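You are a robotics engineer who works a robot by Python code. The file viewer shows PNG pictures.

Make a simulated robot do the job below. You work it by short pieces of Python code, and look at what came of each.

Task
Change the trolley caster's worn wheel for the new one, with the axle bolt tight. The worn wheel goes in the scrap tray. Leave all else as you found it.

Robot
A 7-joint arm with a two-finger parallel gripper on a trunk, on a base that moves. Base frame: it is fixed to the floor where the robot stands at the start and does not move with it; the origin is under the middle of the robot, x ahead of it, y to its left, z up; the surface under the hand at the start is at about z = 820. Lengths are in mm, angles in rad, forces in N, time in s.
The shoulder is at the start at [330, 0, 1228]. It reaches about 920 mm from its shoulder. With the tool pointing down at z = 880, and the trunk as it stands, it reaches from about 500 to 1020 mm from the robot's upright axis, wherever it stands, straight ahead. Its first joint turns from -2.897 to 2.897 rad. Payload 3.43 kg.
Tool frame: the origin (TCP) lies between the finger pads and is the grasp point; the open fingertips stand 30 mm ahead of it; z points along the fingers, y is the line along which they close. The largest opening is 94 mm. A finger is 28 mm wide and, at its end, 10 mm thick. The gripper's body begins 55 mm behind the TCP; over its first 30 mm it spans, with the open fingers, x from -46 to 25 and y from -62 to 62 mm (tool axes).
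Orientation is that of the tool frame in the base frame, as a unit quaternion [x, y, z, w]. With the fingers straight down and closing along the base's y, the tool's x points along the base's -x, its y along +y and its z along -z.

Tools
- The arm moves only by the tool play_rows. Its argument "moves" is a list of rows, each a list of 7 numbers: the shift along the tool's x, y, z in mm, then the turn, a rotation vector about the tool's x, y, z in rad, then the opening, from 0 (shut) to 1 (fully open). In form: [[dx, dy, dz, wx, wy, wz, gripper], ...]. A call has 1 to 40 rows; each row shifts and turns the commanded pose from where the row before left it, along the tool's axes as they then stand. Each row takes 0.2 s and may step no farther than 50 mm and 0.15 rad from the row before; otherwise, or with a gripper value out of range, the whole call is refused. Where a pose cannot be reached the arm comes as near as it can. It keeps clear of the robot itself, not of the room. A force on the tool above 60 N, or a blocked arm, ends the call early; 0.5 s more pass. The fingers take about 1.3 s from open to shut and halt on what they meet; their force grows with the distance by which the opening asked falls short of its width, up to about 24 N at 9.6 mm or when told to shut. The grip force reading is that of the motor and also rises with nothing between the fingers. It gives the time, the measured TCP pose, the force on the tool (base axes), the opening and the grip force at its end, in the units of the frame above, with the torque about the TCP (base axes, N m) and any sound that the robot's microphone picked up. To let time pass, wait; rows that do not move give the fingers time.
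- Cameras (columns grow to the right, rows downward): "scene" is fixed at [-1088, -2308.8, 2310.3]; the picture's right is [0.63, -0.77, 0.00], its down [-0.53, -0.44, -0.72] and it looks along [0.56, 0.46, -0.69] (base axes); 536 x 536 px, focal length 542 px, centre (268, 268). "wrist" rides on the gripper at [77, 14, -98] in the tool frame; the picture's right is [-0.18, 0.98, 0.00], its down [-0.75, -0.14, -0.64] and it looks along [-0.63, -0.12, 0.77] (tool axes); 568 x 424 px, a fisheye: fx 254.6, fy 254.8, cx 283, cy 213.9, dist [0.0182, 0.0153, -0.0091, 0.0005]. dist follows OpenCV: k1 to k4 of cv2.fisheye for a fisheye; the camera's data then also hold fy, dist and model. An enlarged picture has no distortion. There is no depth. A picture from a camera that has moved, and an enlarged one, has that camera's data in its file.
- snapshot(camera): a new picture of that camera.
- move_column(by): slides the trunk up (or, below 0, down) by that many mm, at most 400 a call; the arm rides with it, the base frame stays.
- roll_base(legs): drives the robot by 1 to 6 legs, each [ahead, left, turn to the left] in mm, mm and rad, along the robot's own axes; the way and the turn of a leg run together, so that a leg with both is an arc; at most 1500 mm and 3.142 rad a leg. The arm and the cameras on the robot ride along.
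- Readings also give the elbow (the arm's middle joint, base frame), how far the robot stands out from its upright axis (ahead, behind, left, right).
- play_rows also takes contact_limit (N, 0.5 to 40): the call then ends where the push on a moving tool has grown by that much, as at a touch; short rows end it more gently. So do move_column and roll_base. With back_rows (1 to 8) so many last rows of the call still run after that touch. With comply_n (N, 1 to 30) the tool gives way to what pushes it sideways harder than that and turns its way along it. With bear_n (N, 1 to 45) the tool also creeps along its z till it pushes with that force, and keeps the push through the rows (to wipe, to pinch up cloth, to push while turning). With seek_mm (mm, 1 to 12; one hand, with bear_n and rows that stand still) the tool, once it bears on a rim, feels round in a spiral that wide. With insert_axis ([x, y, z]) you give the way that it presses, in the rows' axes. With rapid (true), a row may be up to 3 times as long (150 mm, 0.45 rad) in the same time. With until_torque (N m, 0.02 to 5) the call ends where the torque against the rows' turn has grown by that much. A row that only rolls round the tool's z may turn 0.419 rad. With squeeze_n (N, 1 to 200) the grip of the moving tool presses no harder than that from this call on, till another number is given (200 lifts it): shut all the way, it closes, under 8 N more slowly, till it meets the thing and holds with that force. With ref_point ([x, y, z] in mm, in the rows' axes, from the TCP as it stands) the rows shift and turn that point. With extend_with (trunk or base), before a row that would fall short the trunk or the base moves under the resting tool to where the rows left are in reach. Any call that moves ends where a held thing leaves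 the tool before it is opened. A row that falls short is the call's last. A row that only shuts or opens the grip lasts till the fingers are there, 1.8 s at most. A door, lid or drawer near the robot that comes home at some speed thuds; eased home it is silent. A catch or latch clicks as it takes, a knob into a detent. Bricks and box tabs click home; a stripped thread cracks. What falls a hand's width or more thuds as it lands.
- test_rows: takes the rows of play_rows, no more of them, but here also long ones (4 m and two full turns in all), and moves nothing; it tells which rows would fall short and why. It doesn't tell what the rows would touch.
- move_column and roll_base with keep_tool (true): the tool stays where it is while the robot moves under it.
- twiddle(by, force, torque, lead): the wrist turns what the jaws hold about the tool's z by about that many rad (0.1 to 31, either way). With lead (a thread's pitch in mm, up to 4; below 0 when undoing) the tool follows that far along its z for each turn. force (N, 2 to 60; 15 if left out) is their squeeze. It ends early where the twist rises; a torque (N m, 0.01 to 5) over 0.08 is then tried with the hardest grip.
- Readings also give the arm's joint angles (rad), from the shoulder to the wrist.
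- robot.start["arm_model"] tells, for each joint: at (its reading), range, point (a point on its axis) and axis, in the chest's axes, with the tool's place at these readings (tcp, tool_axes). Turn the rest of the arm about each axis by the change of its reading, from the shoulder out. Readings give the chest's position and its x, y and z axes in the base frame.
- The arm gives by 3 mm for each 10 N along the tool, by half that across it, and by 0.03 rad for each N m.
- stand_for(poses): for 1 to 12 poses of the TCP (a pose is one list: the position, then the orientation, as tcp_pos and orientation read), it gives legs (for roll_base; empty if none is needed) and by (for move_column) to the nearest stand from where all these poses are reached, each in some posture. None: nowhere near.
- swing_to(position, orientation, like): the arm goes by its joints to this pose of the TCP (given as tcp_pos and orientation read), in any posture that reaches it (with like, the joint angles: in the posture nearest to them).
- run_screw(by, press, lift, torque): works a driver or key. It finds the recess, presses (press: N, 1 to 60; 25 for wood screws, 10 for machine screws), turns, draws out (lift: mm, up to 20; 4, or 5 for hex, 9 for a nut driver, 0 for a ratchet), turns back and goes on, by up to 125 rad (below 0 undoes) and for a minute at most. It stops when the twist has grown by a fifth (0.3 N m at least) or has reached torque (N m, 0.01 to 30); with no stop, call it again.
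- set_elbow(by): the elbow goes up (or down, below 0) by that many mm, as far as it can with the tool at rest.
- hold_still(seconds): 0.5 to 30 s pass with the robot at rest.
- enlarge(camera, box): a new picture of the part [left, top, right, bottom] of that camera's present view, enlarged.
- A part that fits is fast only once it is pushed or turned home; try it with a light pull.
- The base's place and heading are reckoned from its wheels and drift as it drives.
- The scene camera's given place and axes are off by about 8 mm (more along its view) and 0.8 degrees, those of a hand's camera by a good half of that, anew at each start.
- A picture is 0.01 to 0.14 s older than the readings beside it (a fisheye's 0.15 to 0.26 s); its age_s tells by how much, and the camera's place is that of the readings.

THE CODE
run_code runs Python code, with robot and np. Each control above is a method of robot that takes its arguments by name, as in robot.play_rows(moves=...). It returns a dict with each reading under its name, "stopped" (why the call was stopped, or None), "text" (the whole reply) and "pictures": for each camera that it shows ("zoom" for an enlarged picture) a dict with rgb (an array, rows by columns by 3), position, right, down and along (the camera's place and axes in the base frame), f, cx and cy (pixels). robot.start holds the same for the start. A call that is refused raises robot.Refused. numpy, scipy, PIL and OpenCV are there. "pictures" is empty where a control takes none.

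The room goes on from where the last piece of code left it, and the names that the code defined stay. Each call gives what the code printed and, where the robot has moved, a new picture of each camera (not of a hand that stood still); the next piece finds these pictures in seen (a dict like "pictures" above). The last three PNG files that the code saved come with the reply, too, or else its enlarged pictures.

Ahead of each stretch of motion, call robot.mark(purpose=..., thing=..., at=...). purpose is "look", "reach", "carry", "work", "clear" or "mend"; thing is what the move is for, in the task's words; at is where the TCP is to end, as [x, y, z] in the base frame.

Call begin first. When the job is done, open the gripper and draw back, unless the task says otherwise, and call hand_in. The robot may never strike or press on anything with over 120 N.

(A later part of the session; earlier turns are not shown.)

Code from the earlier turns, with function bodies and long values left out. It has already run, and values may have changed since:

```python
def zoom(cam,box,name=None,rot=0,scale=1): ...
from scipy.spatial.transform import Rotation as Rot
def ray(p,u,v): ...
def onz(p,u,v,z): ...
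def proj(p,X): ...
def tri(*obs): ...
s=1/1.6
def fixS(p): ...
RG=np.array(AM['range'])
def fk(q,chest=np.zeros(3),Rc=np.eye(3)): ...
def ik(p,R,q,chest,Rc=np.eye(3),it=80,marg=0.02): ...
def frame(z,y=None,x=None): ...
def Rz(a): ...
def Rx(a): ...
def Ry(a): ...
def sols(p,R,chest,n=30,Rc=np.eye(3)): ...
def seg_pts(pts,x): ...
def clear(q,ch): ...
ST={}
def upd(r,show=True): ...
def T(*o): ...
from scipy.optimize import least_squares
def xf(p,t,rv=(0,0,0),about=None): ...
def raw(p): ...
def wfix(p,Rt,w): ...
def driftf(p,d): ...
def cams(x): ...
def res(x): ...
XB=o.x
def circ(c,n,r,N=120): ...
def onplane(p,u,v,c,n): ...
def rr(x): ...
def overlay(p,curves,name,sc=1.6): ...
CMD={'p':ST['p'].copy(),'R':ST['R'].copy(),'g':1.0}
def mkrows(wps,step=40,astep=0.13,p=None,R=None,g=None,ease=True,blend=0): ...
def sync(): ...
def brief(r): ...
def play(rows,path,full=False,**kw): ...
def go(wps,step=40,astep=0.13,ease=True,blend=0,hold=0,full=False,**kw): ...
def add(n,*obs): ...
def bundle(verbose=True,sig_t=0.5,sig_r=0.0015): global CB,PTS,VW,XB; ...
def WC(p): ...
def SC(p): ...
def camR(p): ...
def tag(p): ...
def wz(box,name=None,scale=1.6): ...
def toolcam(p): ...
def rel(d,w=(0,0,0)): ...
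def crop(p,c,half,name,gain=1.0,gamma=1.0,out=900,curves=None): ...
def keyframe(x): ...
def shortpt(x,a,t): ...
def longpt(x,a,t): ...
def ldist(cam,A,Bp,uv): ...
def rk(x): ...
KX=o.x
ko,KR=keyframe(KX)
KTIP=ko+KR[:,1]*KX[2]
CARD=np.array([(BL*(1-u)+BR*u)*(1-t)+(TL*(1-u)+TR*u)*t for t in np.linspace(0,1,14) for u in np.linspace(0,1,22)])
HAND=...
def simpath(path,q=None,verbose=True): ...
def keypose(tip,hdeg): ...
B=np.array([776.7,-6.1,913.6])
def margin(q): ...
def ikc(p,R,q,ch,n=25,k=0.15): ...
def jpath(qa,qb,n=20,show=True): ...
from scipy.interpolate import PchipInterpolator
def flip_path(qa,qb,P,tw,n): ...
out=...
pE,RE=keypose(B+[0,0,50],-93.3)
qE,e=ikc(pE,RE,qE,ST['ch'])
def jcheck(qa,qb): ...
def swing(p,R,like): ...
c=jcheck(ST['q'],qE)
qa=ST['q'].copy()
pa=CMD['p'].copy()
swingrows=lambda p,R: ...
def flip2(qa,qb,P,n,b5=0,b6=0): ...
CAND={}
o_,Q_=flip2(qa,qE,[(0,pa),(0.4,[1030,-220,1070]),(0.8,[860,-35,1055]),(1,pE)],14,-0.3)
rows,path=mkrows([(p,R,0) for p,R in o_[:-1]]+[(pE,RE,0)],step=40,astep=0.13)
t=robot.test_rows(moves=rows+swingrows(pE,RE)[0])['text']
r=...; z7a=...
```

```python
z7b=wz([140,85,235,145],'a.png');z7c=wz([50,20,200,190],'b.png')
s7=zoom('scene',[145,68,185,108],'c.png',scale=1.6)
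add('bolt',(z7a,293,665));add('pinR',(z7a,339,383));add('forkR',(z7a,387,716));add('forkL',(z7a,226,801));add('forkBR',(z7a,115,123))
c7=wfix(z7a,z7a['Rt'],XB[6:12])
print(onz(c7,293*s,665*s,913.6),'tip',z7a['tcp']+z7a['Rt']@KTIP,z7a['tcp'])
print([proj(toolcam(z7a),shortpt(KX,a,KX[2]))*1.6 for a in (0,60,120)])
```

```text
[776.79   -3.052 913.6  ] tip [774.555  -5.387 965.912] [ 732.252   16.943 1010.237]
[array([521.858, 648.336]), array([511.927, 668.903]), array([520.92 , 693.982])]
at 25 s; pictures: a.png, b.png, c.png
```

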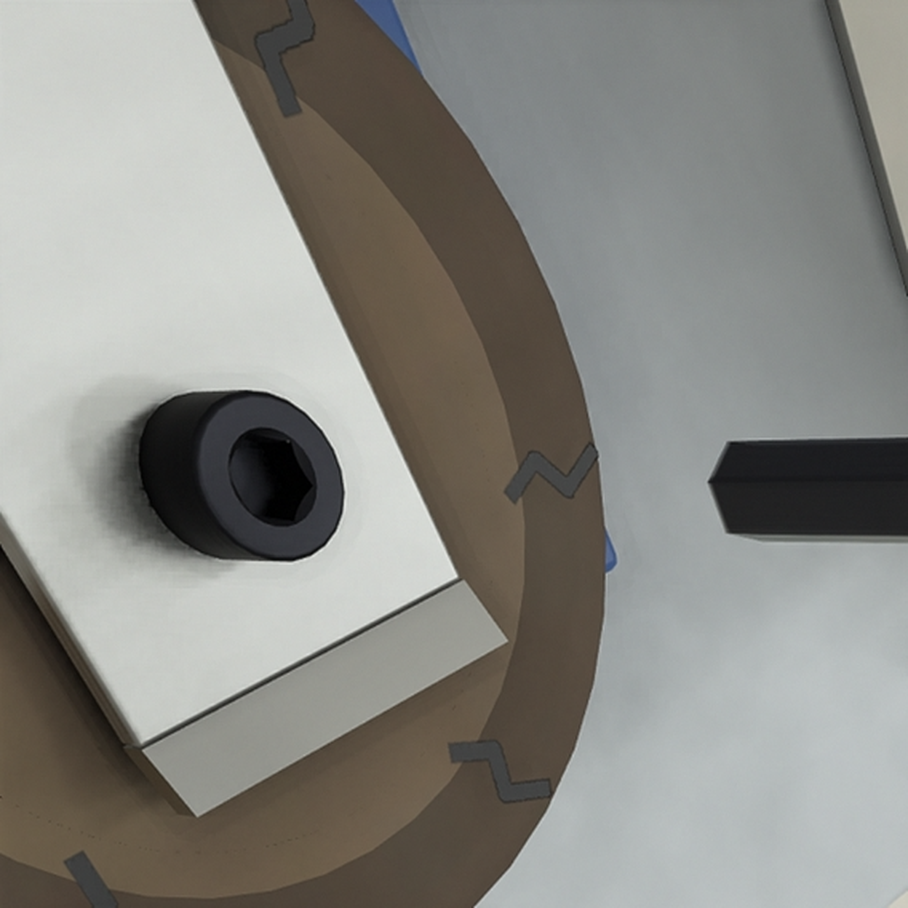

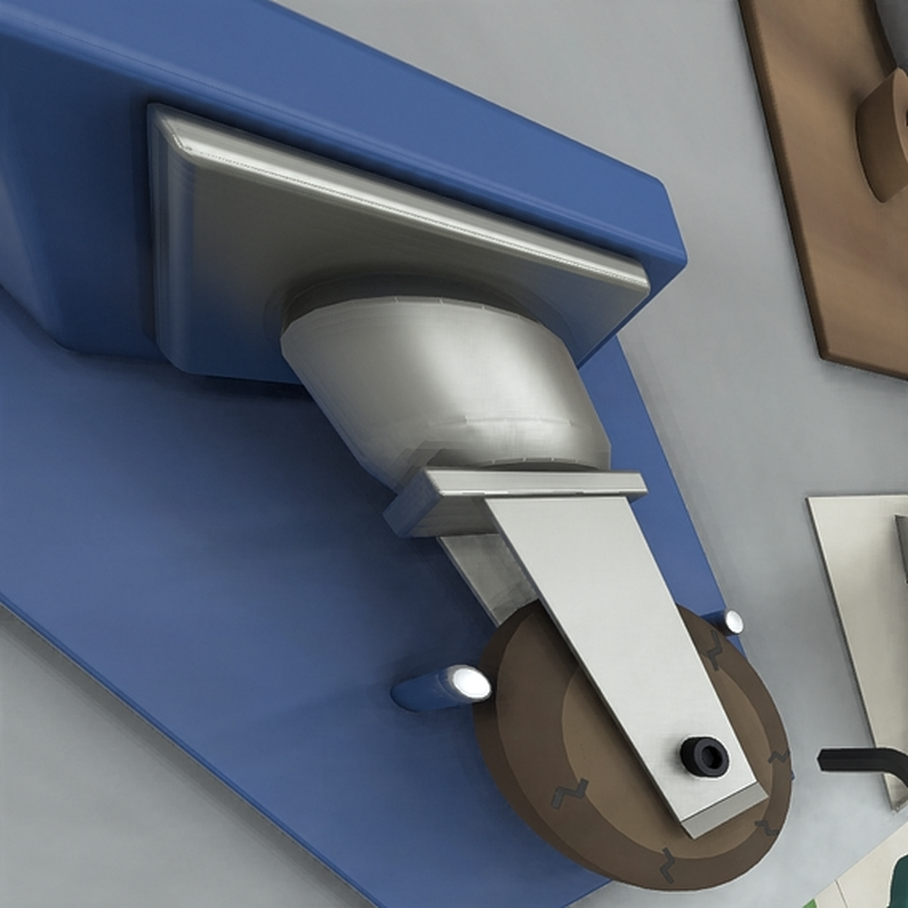

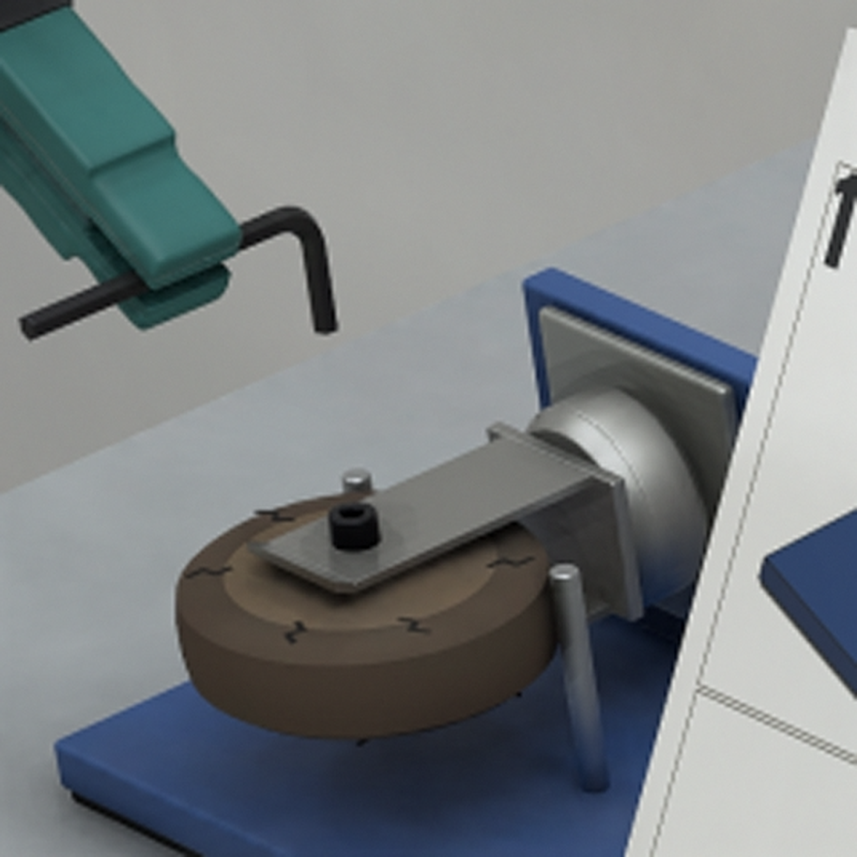

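```python
def relsolve(wp,buv,sp,s_tip,s_bolt,tipt=None):
    c=wfix(wp,wp['Rt'],XB[6:12]);tip=wp['tcp']+wp['Rt']@(KTIP if tipt is None else tipt);cs=SC(sp)
    def f(X):
        return np.r_[(proj(c,X)*1.6-buv)/2,((proj(cs,X)-proj(cs,tip))*1.6-(np.array(s_bolt)-s_tip))/1.5]
    o=least_squares(f,tip-[0,0,10]);print('bolt',o.x,'tip',tip,'diff',o.x-tip,'res',o.fun,'scene tip px',proj(cs,tip)*1.6);return o.x,tip
Bn,tip=relsolve(z7b,(272,476),s7,(326,329),(353,513))
c=wfix(z7b,z7b['Rt'],XB[6:12]);c0=onz(c,272*s,476*s,Bn[2])
for v in ((290,438),(315,484),(295,522),(247,431)):
    d=onz(c,v[0]*s,v[1]*s,Bn[2]-0.1)-c0;print(np.linalg.norm(d[:2]),np.degrees(np.arctan2(d[1],d[0]))%60)
K=z7b['Rt']@KR;print('key long',np.degrees(np.arctan2(K[1,0],K[0,0])),'short',K[:,1])
```

```text
bolt [776.765  -2.745 913.921] tip [774.555  -5.387 965.912] diff [  2.21    2.642 -51.992] res [-0.101  0.412  0.999 -0.303] scene tip px [316.636 324.964]
3.7137418133757834 58.79424303537798
3.8209069313771082 57.907521267233975
3.789647544750987 57.3209943629212
3.626641649908195 58.73235127910049
key long -3.1483166164642378 short [ 0.003  0.003 -1.   ]
at 25 s; pictures: none, as the robot has not moved
```

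```python
def about(pt,Rw,p=None,R=None):
    p=CMD['p'] if p is None else p;R=CMD['R'] if R is None else R
    return np.array(pt)+Rw@(p-np.array(pt)),Rw@R
def ctip():return CMD['p']+CMD['R']@KTIP
robot.mark(purpose='work',thing='axle bolt',at=list(map(float,CMD['p']+[2,2.6,-56])))
p,R=about(ctip(),Rz(np.radians(1.2)))
r=go([(p+[2.2,2.6,-47.5],R,0)],step=14,hold=1)
z8=wz([175,85,255,140],'a.png');s8=zoom('scene',[150,80,175,105],'b.png',scale=1.6)
```

```text
t 26.0 tcp [736.5, 17.3, 961.6] F [0.2, 0.2, -0.2] T [-0.02, -0.04, 0.0] w 5.4 gf 24.7 | stop: None
   q [-1.67, 1.6, 2.335, 1.894, 0.539, 1.04, 0.567] elbow [538.7, 201.1, 1340.0] dp [ 0.167 -0.907  1.118] dR [ 0.007  0.001 -0.001] {}
at 26 s; pictures: scene, wrist, a.png, b.png
```

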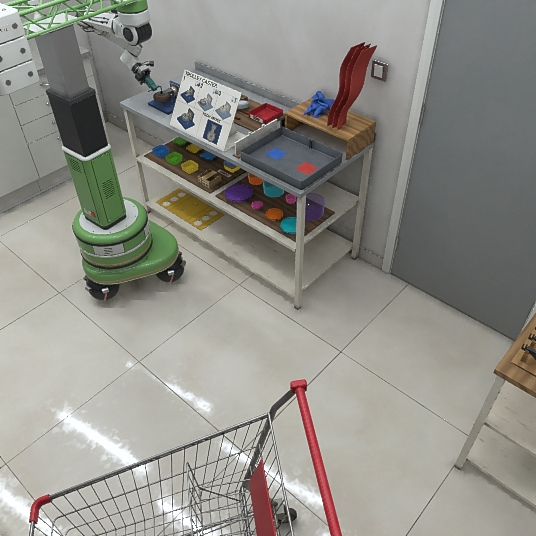

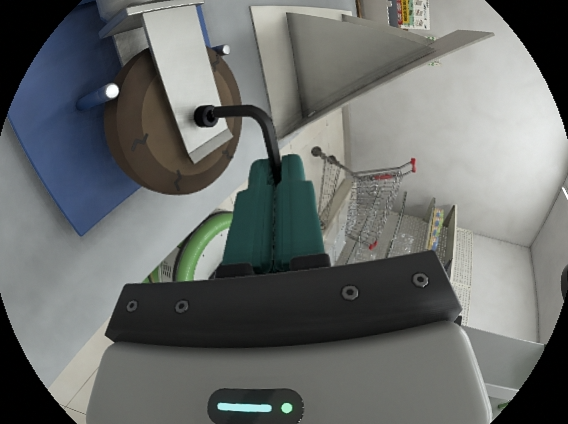

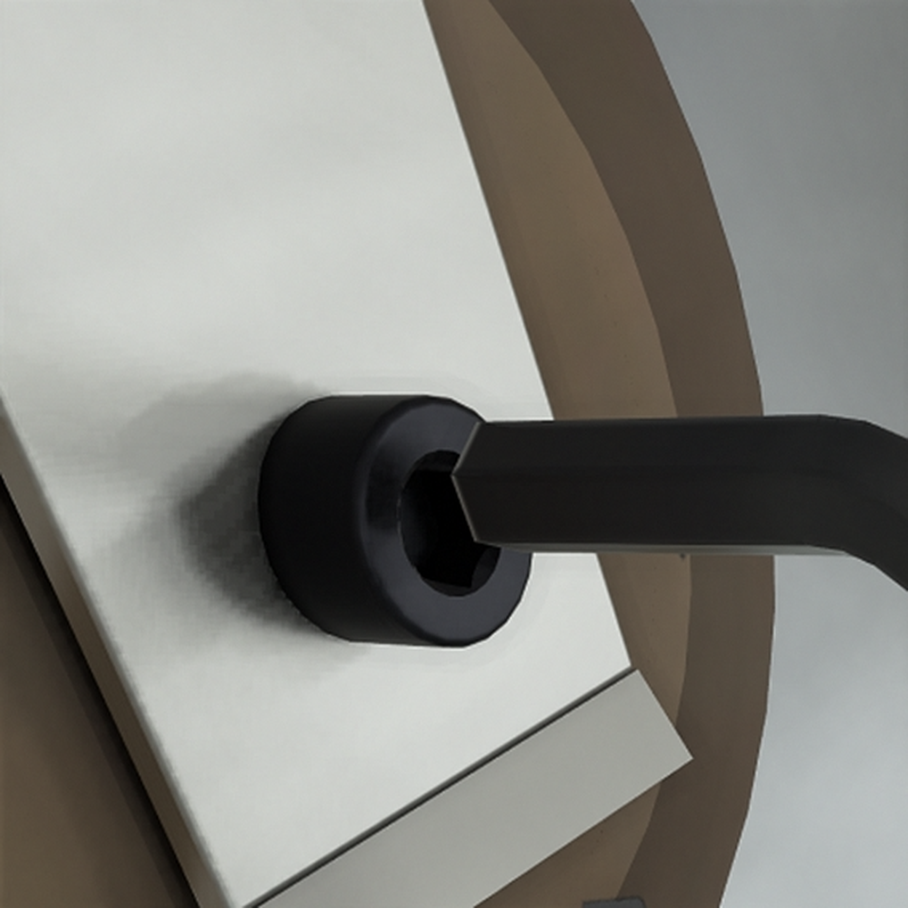

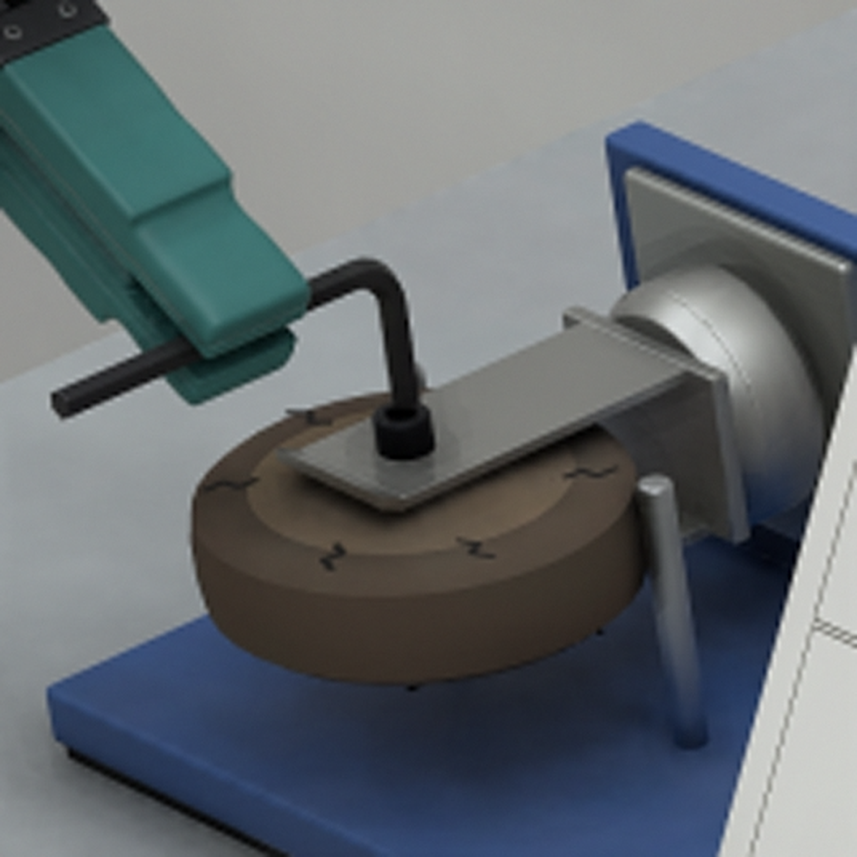

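```python
Bn,tip=relsolve(z8,(450,522),s8,(402,399),(402,415))
c=wfix(z8,z8['Rt'],XB[6:12])
tipc=[z8['tcp']+z8['Rt']@shortpt(KX,a,KX[2]) for a in range(0,420,60)]
crop(z8,(440,510),130,'a.png',gain=2.5,curves=[(c,circ(Bn,[0,0,1],6.5)),(c,circ(Bn,[0,0,1],3.8)),(c,tipc),(c,circ(Bn-[0,0,8],[0,0,1],6.5))])
cs=SC(s8);f=crop(s8,(402,410),40,'b.png',gain=2.5,curves=[(cs,circ(Bn,[0,0,1],6.5)),(cs,tipc)])
```

```text
bolt [776.252  -1.559 911.649] tip [777.597  -2.618 915.587] diff [-1.344  1.059 -3.938] res [ 0.326 -1.141 -3.474  1.189] scene tip px [394.195 400.082]
at 26 s; pictures: a.png, b.png
```

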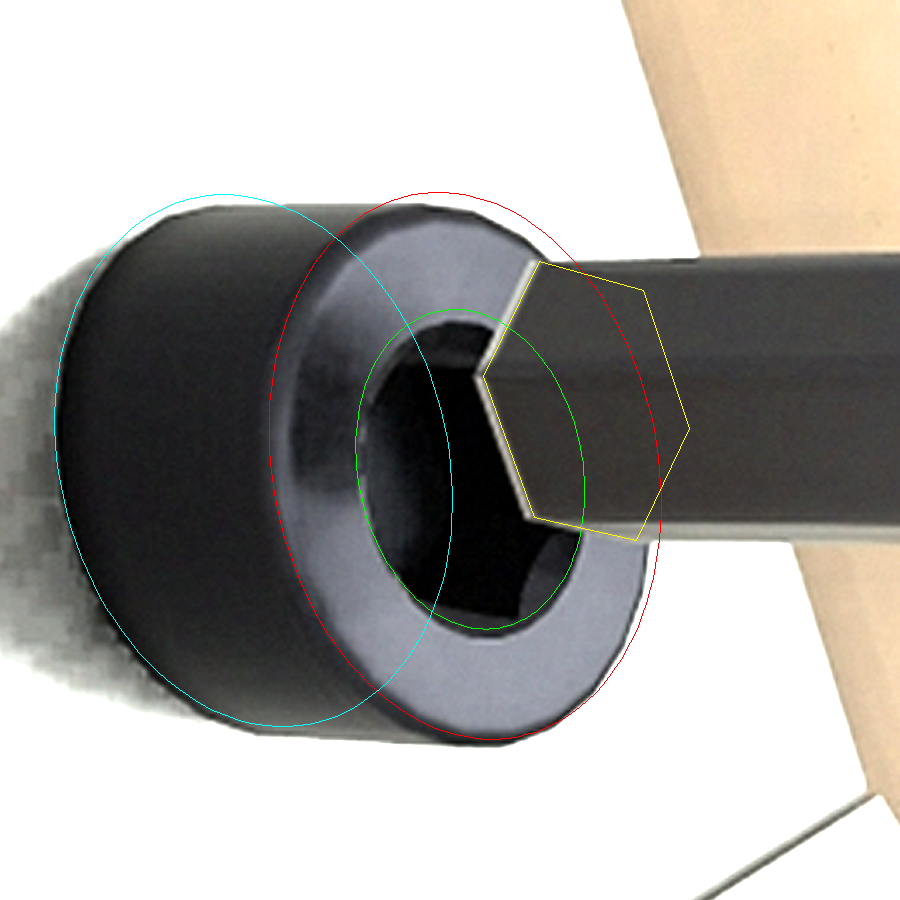

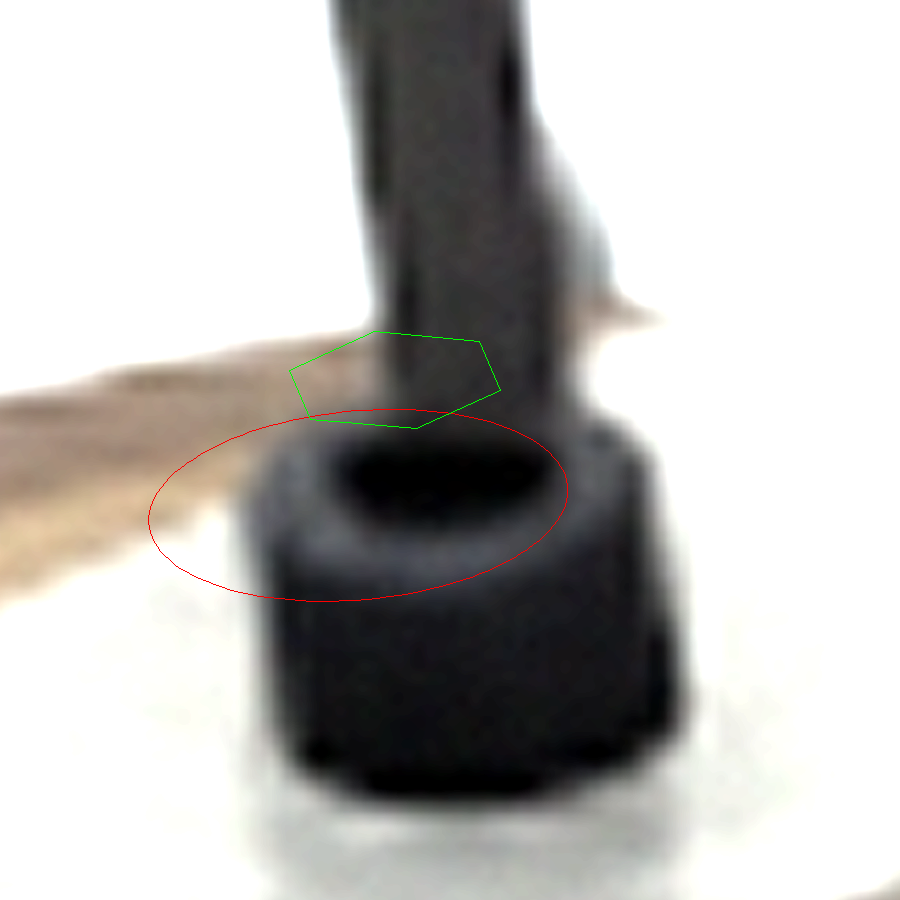

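```python
fa=crop(z8,(440,510),130,'a.png',gain=2.5)
Bn,tip=relsolve(z8,np.array(fa(470,478))*1.6,s8,np.array(f(480,395))*1.6,np.array(f(448,492))*1.6)
import os;os.remove('a.png')
print(tri((wfix(z7b,z7b['Rt'],XB[6:12]),272*s,476*s),(c,*fa(470,478))))
```

```text
bolt [776.377  -0.992 912.172] tip [777.597  -2.618 915.587] diff [-1.22   1.626 -3.415] res [ 0.147 -0.515 -1.576  0.538] scene tip px [394.195 400.082]
(array([773.744,  -8.436, 903.534]), [0.66, 0.66])
at 26 s; pictures: none, as the robot has not moved
```

```python
p0=CMD['p'].copy()
r=go([(p0+[-1.3,1.4,-1.0],None,0,1.2),(p0+[-1.3,1.4,-10],None,0,1.2)],ease=False,contact_limit=4)
z9=wz([175,85,255,140],'a.png');s9=zoom('scene',[150,80,175,105],'b.png',scale=1.6)
print(z9['tcp']-z8['tcp'],z9['tcp']+z9['Rt']@KTIP)
```

```text
t 28.4 tcp [734.4, 19.0, 955.5] F [-0.7, -0.6, 1.2] T [-0.03, -0.02, -0.05] w 5.4 gf 23.7 | stop: stopped in row 9: the force on the tool changed by as much as was asked; the commanded pose now lies on the row's line, as far along as the tool got
   q [-1.669, 1.583, 2.342, 1.878, 0.548, 1.044, 0.576] elbow [540.4, 203.5, 1334.1] dp [-0.633 -0.607  5.018] dR [ 0.005  0.    -0.003] {}
[-0.788  0.204 -4.942] [776.762  -2.675 910.726]
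at 28 s; pictures: scene, wrist, a.png, b.png
```

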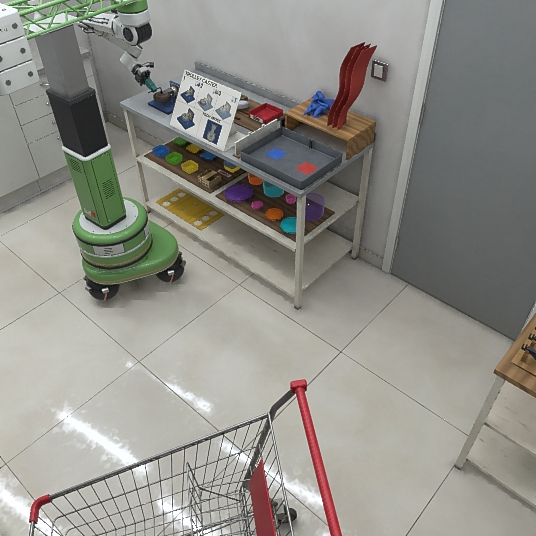

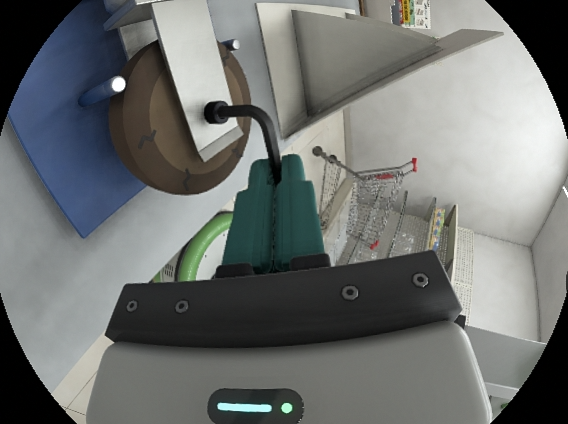

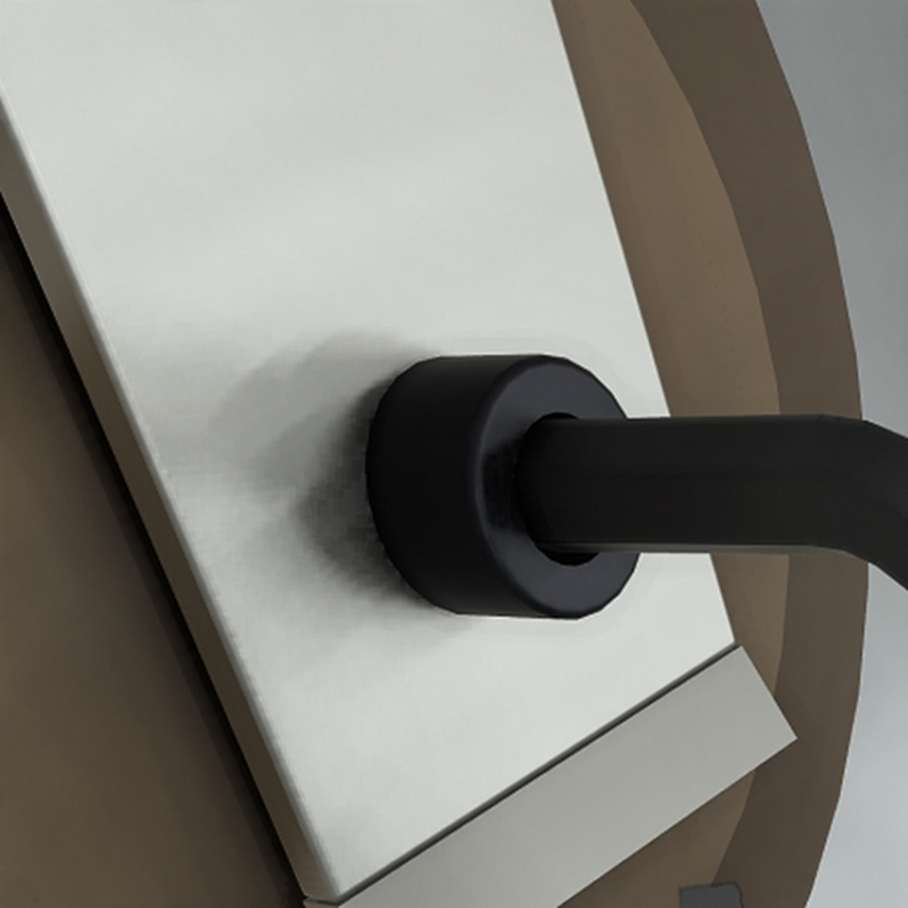

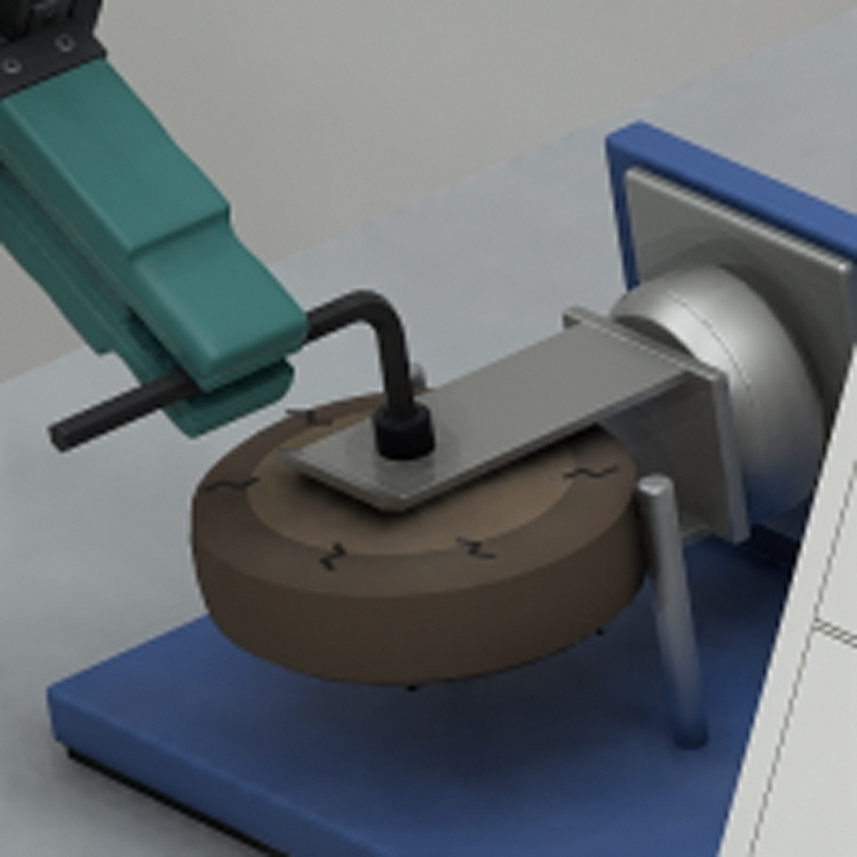

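```python
def tq(r):
    F=np.array(r.get('mean force',r['ft_force']));Tt=np.array(r['ft_torque']);arm=-(ST['R']@KTIP)/1000
    M=Tt+np.cross(arm,F);print('   about tip',M.round(2),'F tool',(ST['R'].T@F).round(1),'heading',round(np.degrees(np.arctan2(*(ST['R']@KR)[1::-1,0]))-90,1),'tip',(ST['p']+ST['R']@KTIP).round(1));return M
AXP=ctip().copy();R_in=CMD['R'].copy();P_in=CMD['p'].copy();print(AXP)
def arc(th,lead=0,dz=0):
    p,R=about(AXP,Rz(th),P_in,R_in);h=R@[0,0,1.];h[2]=0;h/=np.linalg.norm(h)
    return p+h*lead+[0,0,dz],R
wps=[(*arc(t,l,-0.8),0,1.5) for t,l in ((0.03,0),(0.06,0.5),(0.09,1.2),(0.12,2.0))]
r=go(wps,ease=False,hold=2,contact_limit=25);tq(r)
z10=wz([165,70,305,190],'a.png');s10=zoom('scene',[150,80,175,105],'b.png',scale=1.6)
```

```text
[776.896  -2.601 910.999]
t 30.1 tcp [731.8, 14.5, 954.7] F [-6.7, 4.6, 5.9] T [-0.08, -0.02, -0.32] w 5.4 gf 23.7 | stop: None
   q [-1.724, 1.587, 2.351, 1.916, 0.522, 0.963, 0.548] elbow [520.4, 198.4, 1331.4] dp [-0.453  2.738  0.   ] dR [-0.005 -0.    -0.003] {'mean force': [-6.82, 5.28, 6.1]}
   about tip [-0.21 -0.05 -0.44] F tool [-6.5  2.3 -8. ] heading -85.6 tip [776.5  -2.2 910.3]
at 30 s; pictures: scene, wrist, a.png, b.png
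```

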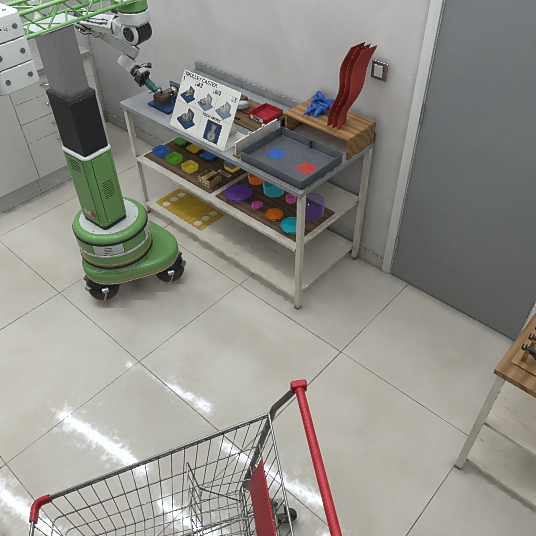

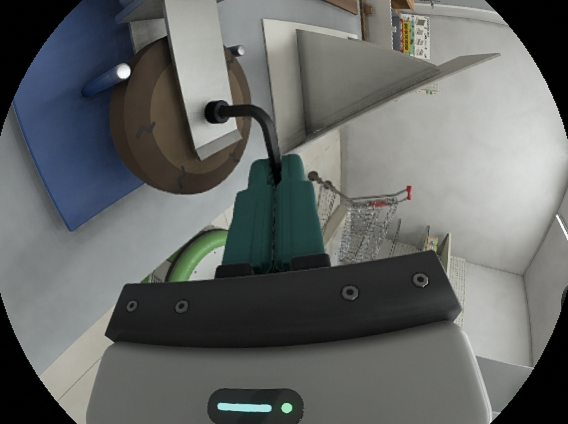

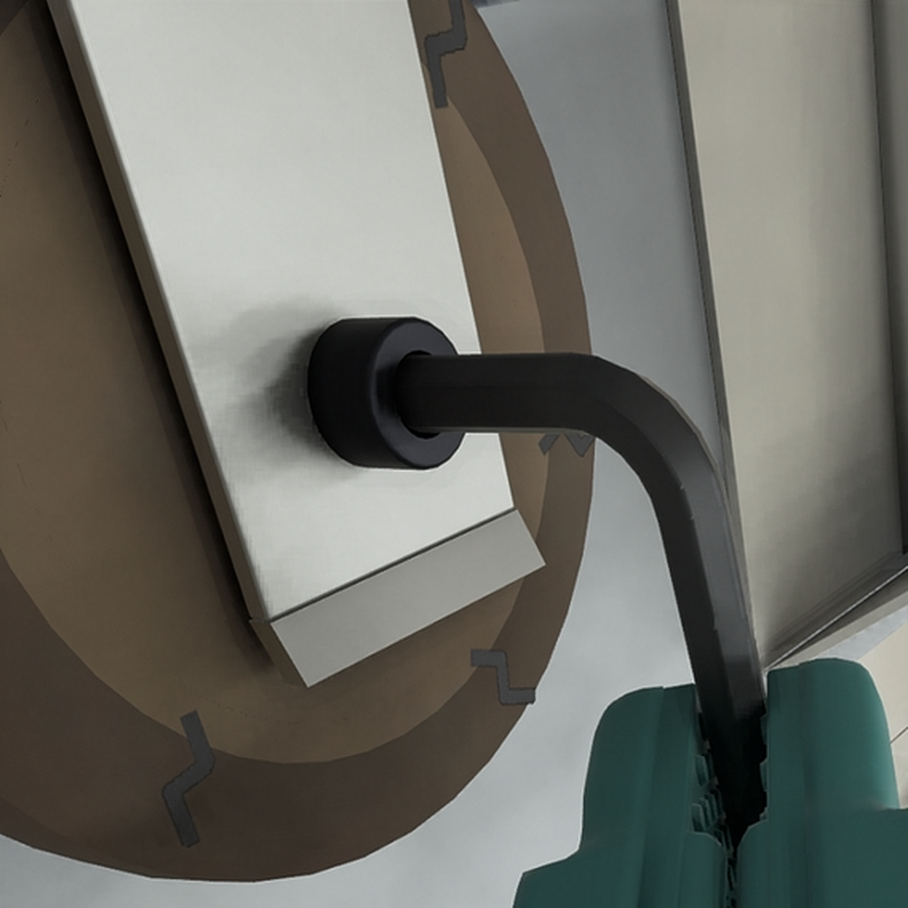

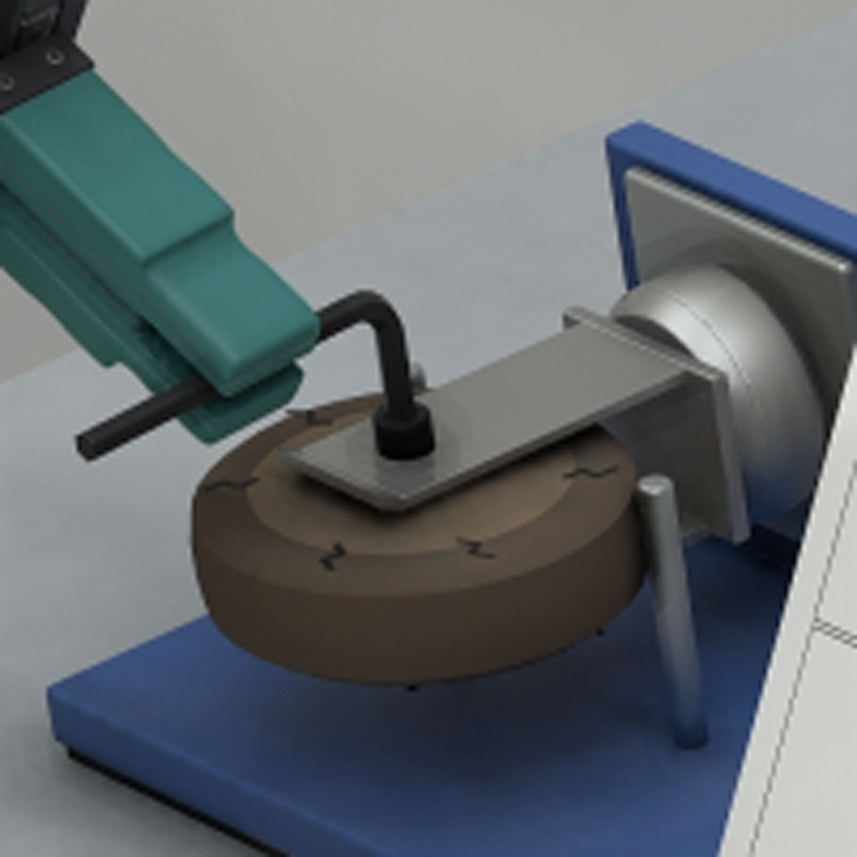

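```python
AXP=AXP+[-0.8,0,0];P_in=P_in+[-0.8,0,0]
wps=[(*arc(t,l,-0.6),0,1.5) for t,l in ((0.15,2.5),(0.18,3.0),(0.21,3.5),(0.24,3.5))]
r=go(wps,ease=False,hold=2,contact_limit=20);tq(r)
z10=wz([165,70,305,190],'a.png');s10=zoom('scene',[150,80,175,105],'b.png',scale=1.6)
```

```text
t 31.7 tcp [730.1, 10.7, 953.9] F [-5.9, 12.1, 4.9] T [0.09, -0.35, -0.33] w 5.6 gf 23.7 | stop: None
   q [-1.784, 1.59, 2.36, 1.963, 0.501, 0.873, 0.534] elbow [496.6, 200.6, 1335.3] dp [-0.234  5.86  -1.   ] dR [ 0.002 -0.014 -0.009] {'mean force': [-5.12, 11.14, 5.28]}
   about tip [-0.34 -0.33 -0.8 ] F tool [ -3.   -1.6 -12.9] heading -79.0 tip [777.   -0.5 910. ]
at 32 s; pictures: scene, wrist, a.png, b.png
```

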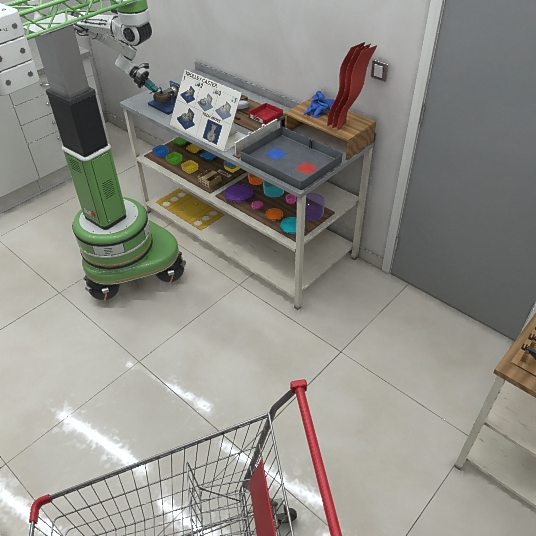

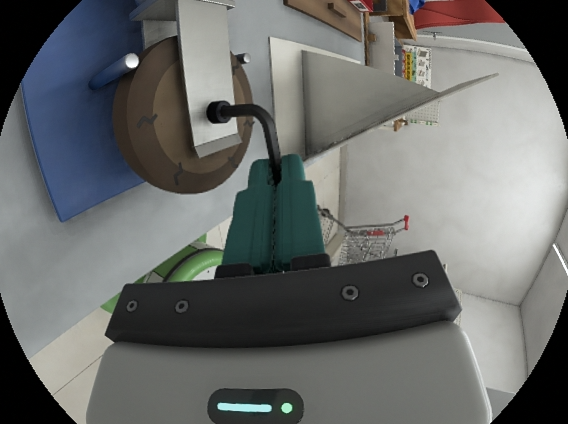

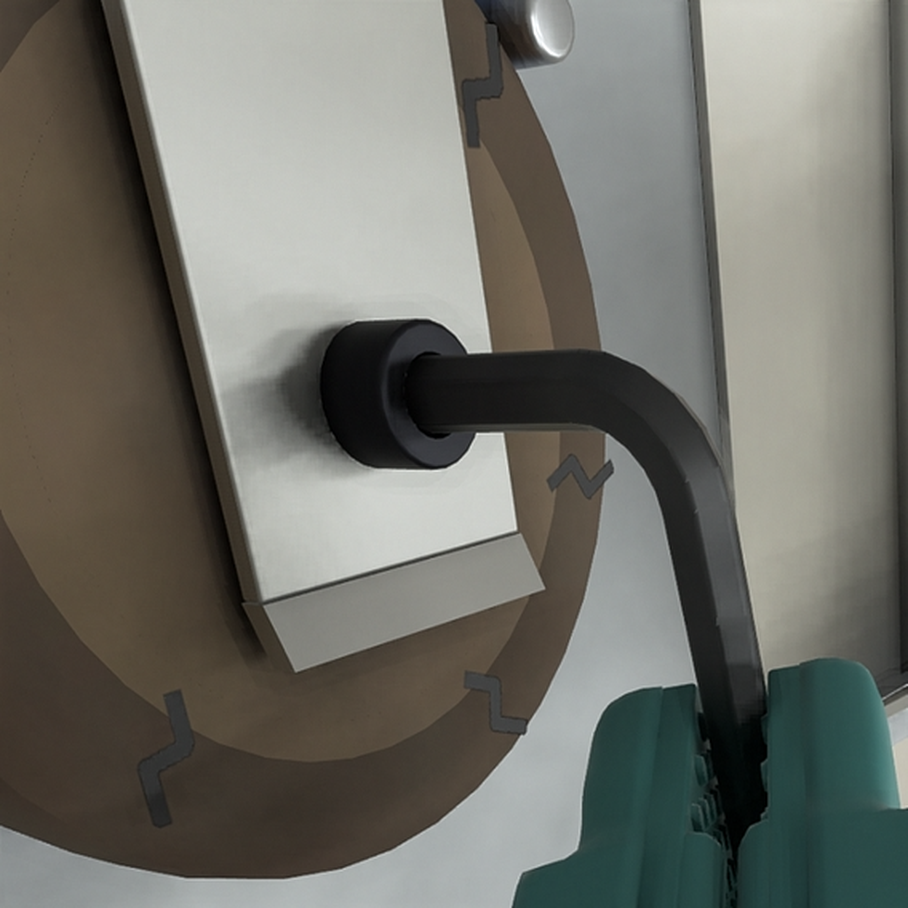

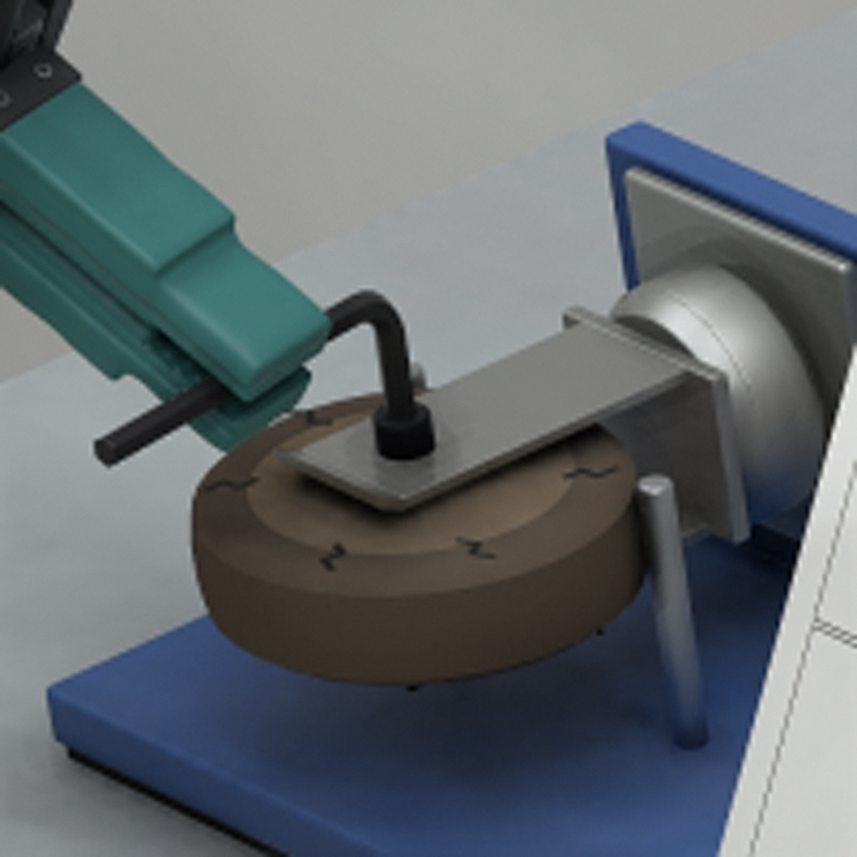

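```python
wps=[(*arc(t,l,-0.6),0,1.5) for t,l in ((0.27,4.0),(0.30,4.5),(0.33,5.0))]
r=go(wps,ease=False,hold=2,contact_limit=14);tq(r)
z11=wz([165,70,305,190],'a.png');s11=zoom('scene',[150,80,175,105],'b.png',scale=1.6)
```

```text
t 33.1 tcp [729.7, 5.3, 954.4] F [-6.9, 10.9, 2.9] T [0.18, -0.34, -0.21] w 5.4 gf 23.8 | stop: None
   q [-1.826, 1.597, 2.372, 2.012, 0.483, 0.782, 0.51] elbow [480.4, 196.0, 1337.6] dp [-0.56   6.046 -0.5  ] dR [ 0.01  -0.012  0.   ] {'mean force': [-7.09, 11.59, 2.24]}
   about tip [-0.32 -0.55 -0.72] F tool [ -3.6  -4.9 -12.4] heading -73.4 tip [777.4  -0.9 910.4]
at 33 s; pictures: scene, wrist, a.png, b.png
```

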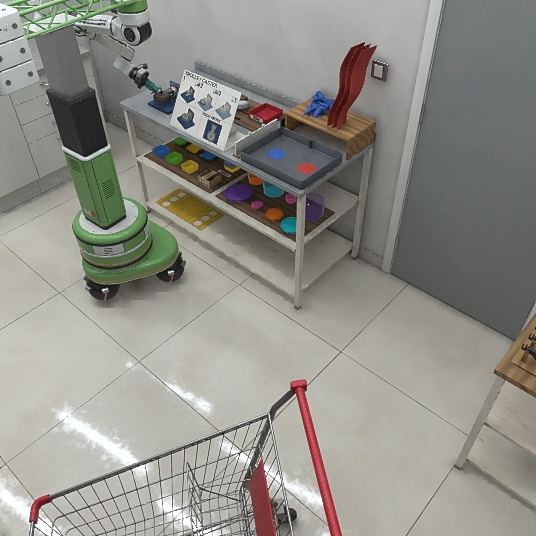

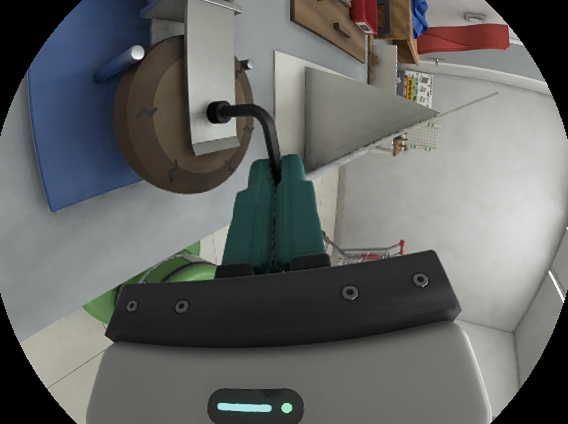

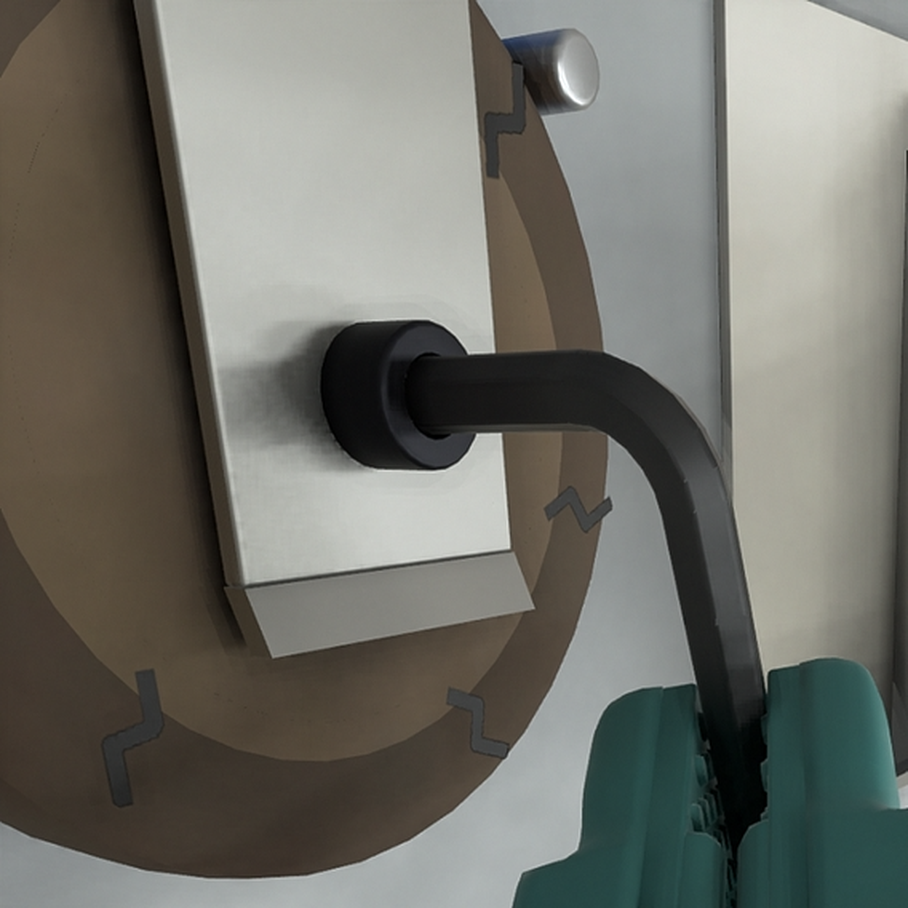

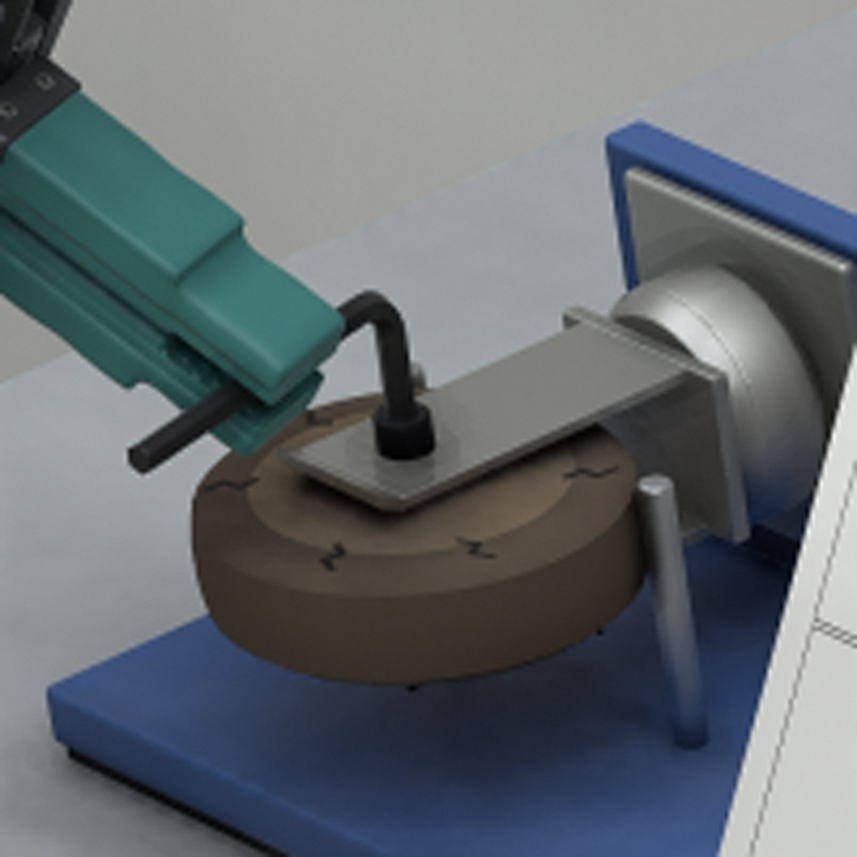

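```python
AXP=AXP+[-0.4,0,0];P_in=P_in+[-0.4,0,0]
wps=[(*arc(t,l,-0.6),0,4) for t,l in ((0.39,4.3),(0.46,3.5),(0.53,2.8),(0.60,2.2),(0.67,1.6))]
r=go(wps,ease=False,hold=2,contact_limit=16);tq(r)
```

```text
t 34.5 tcp [729.4, -13.0, 955.3] F [-2.7, 2.8, 5.4] T [0.07, -0.18, 0.1] w 5.3 gf 24.2 | stop: None
   q [-1.967, 1.587, 2.416, 2.154, 0.41, 0.482, 0.461] elbow [431.4, 181.0, 1331.7] dp [-0.498  0.364  0.4  ] dR [ 0.006 -0.008  0.008] {'mean force': [-2.56, 2.65, 4.27]}
   about tip [-0.09 -0.09 -0.05] F tool [-0.5  1.8 -5.3] heading -53.4 tip [776.4  -2.9 911.2]
at 35 s; pictures: scene, wrist
```

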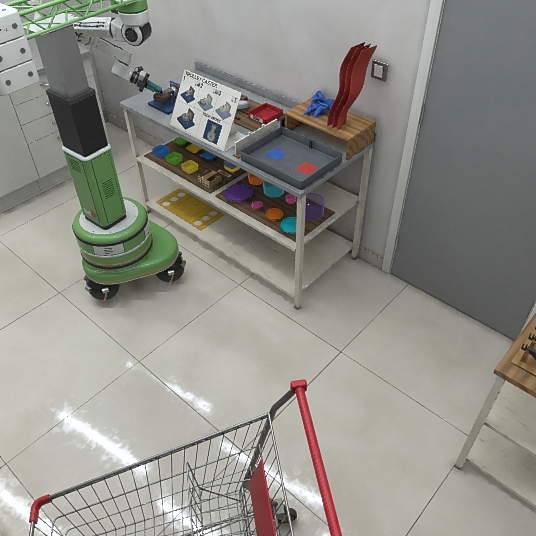

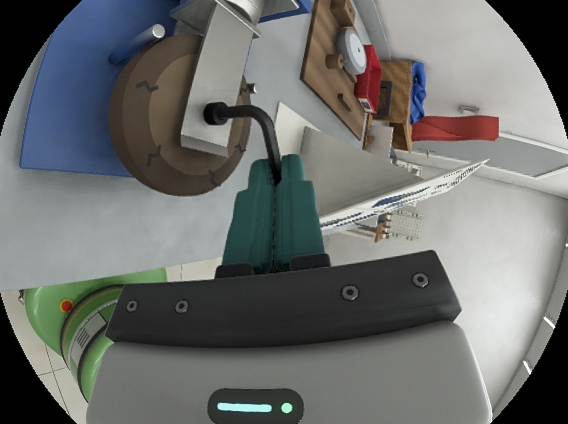

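```python
wps=[(*arc(t,l,dz),0,4) for t,l,dz in ((0.74,1.0,-0.2),(0.81,0.6,0.3),(0.80,0.3,3))]+[(*arc(0.80,0.3,14),0,5)]
r=go(wps,ease=False,contact_limit=12);tq(r)
z12=wz([140,70,300,190],'a.png')
```

```text
t 36.6 tcp [730.6, -17.6, 968.6] F [-0.1, 0.8, -0.5] T [0.02, 0.01, -0.01] w 5.3 gf 24.2 | stop: None
   q [-2.016, 1.609, 2.417, 2.238, 0.365, 0.358, 0.436] elbow [411.1, 173.0, 1340.1] dp [-0.197  0.656 -0.9  ] dR [0.001 0.001 0.009] {}
   about tip [-0.01 -0.02 -0.05] F tool [ 0.5 -0.8 -0.3] heading -45.9 tip [775.5  -1.7 924.1]
at 37 s; pictures: scene, wrist, a.png
```

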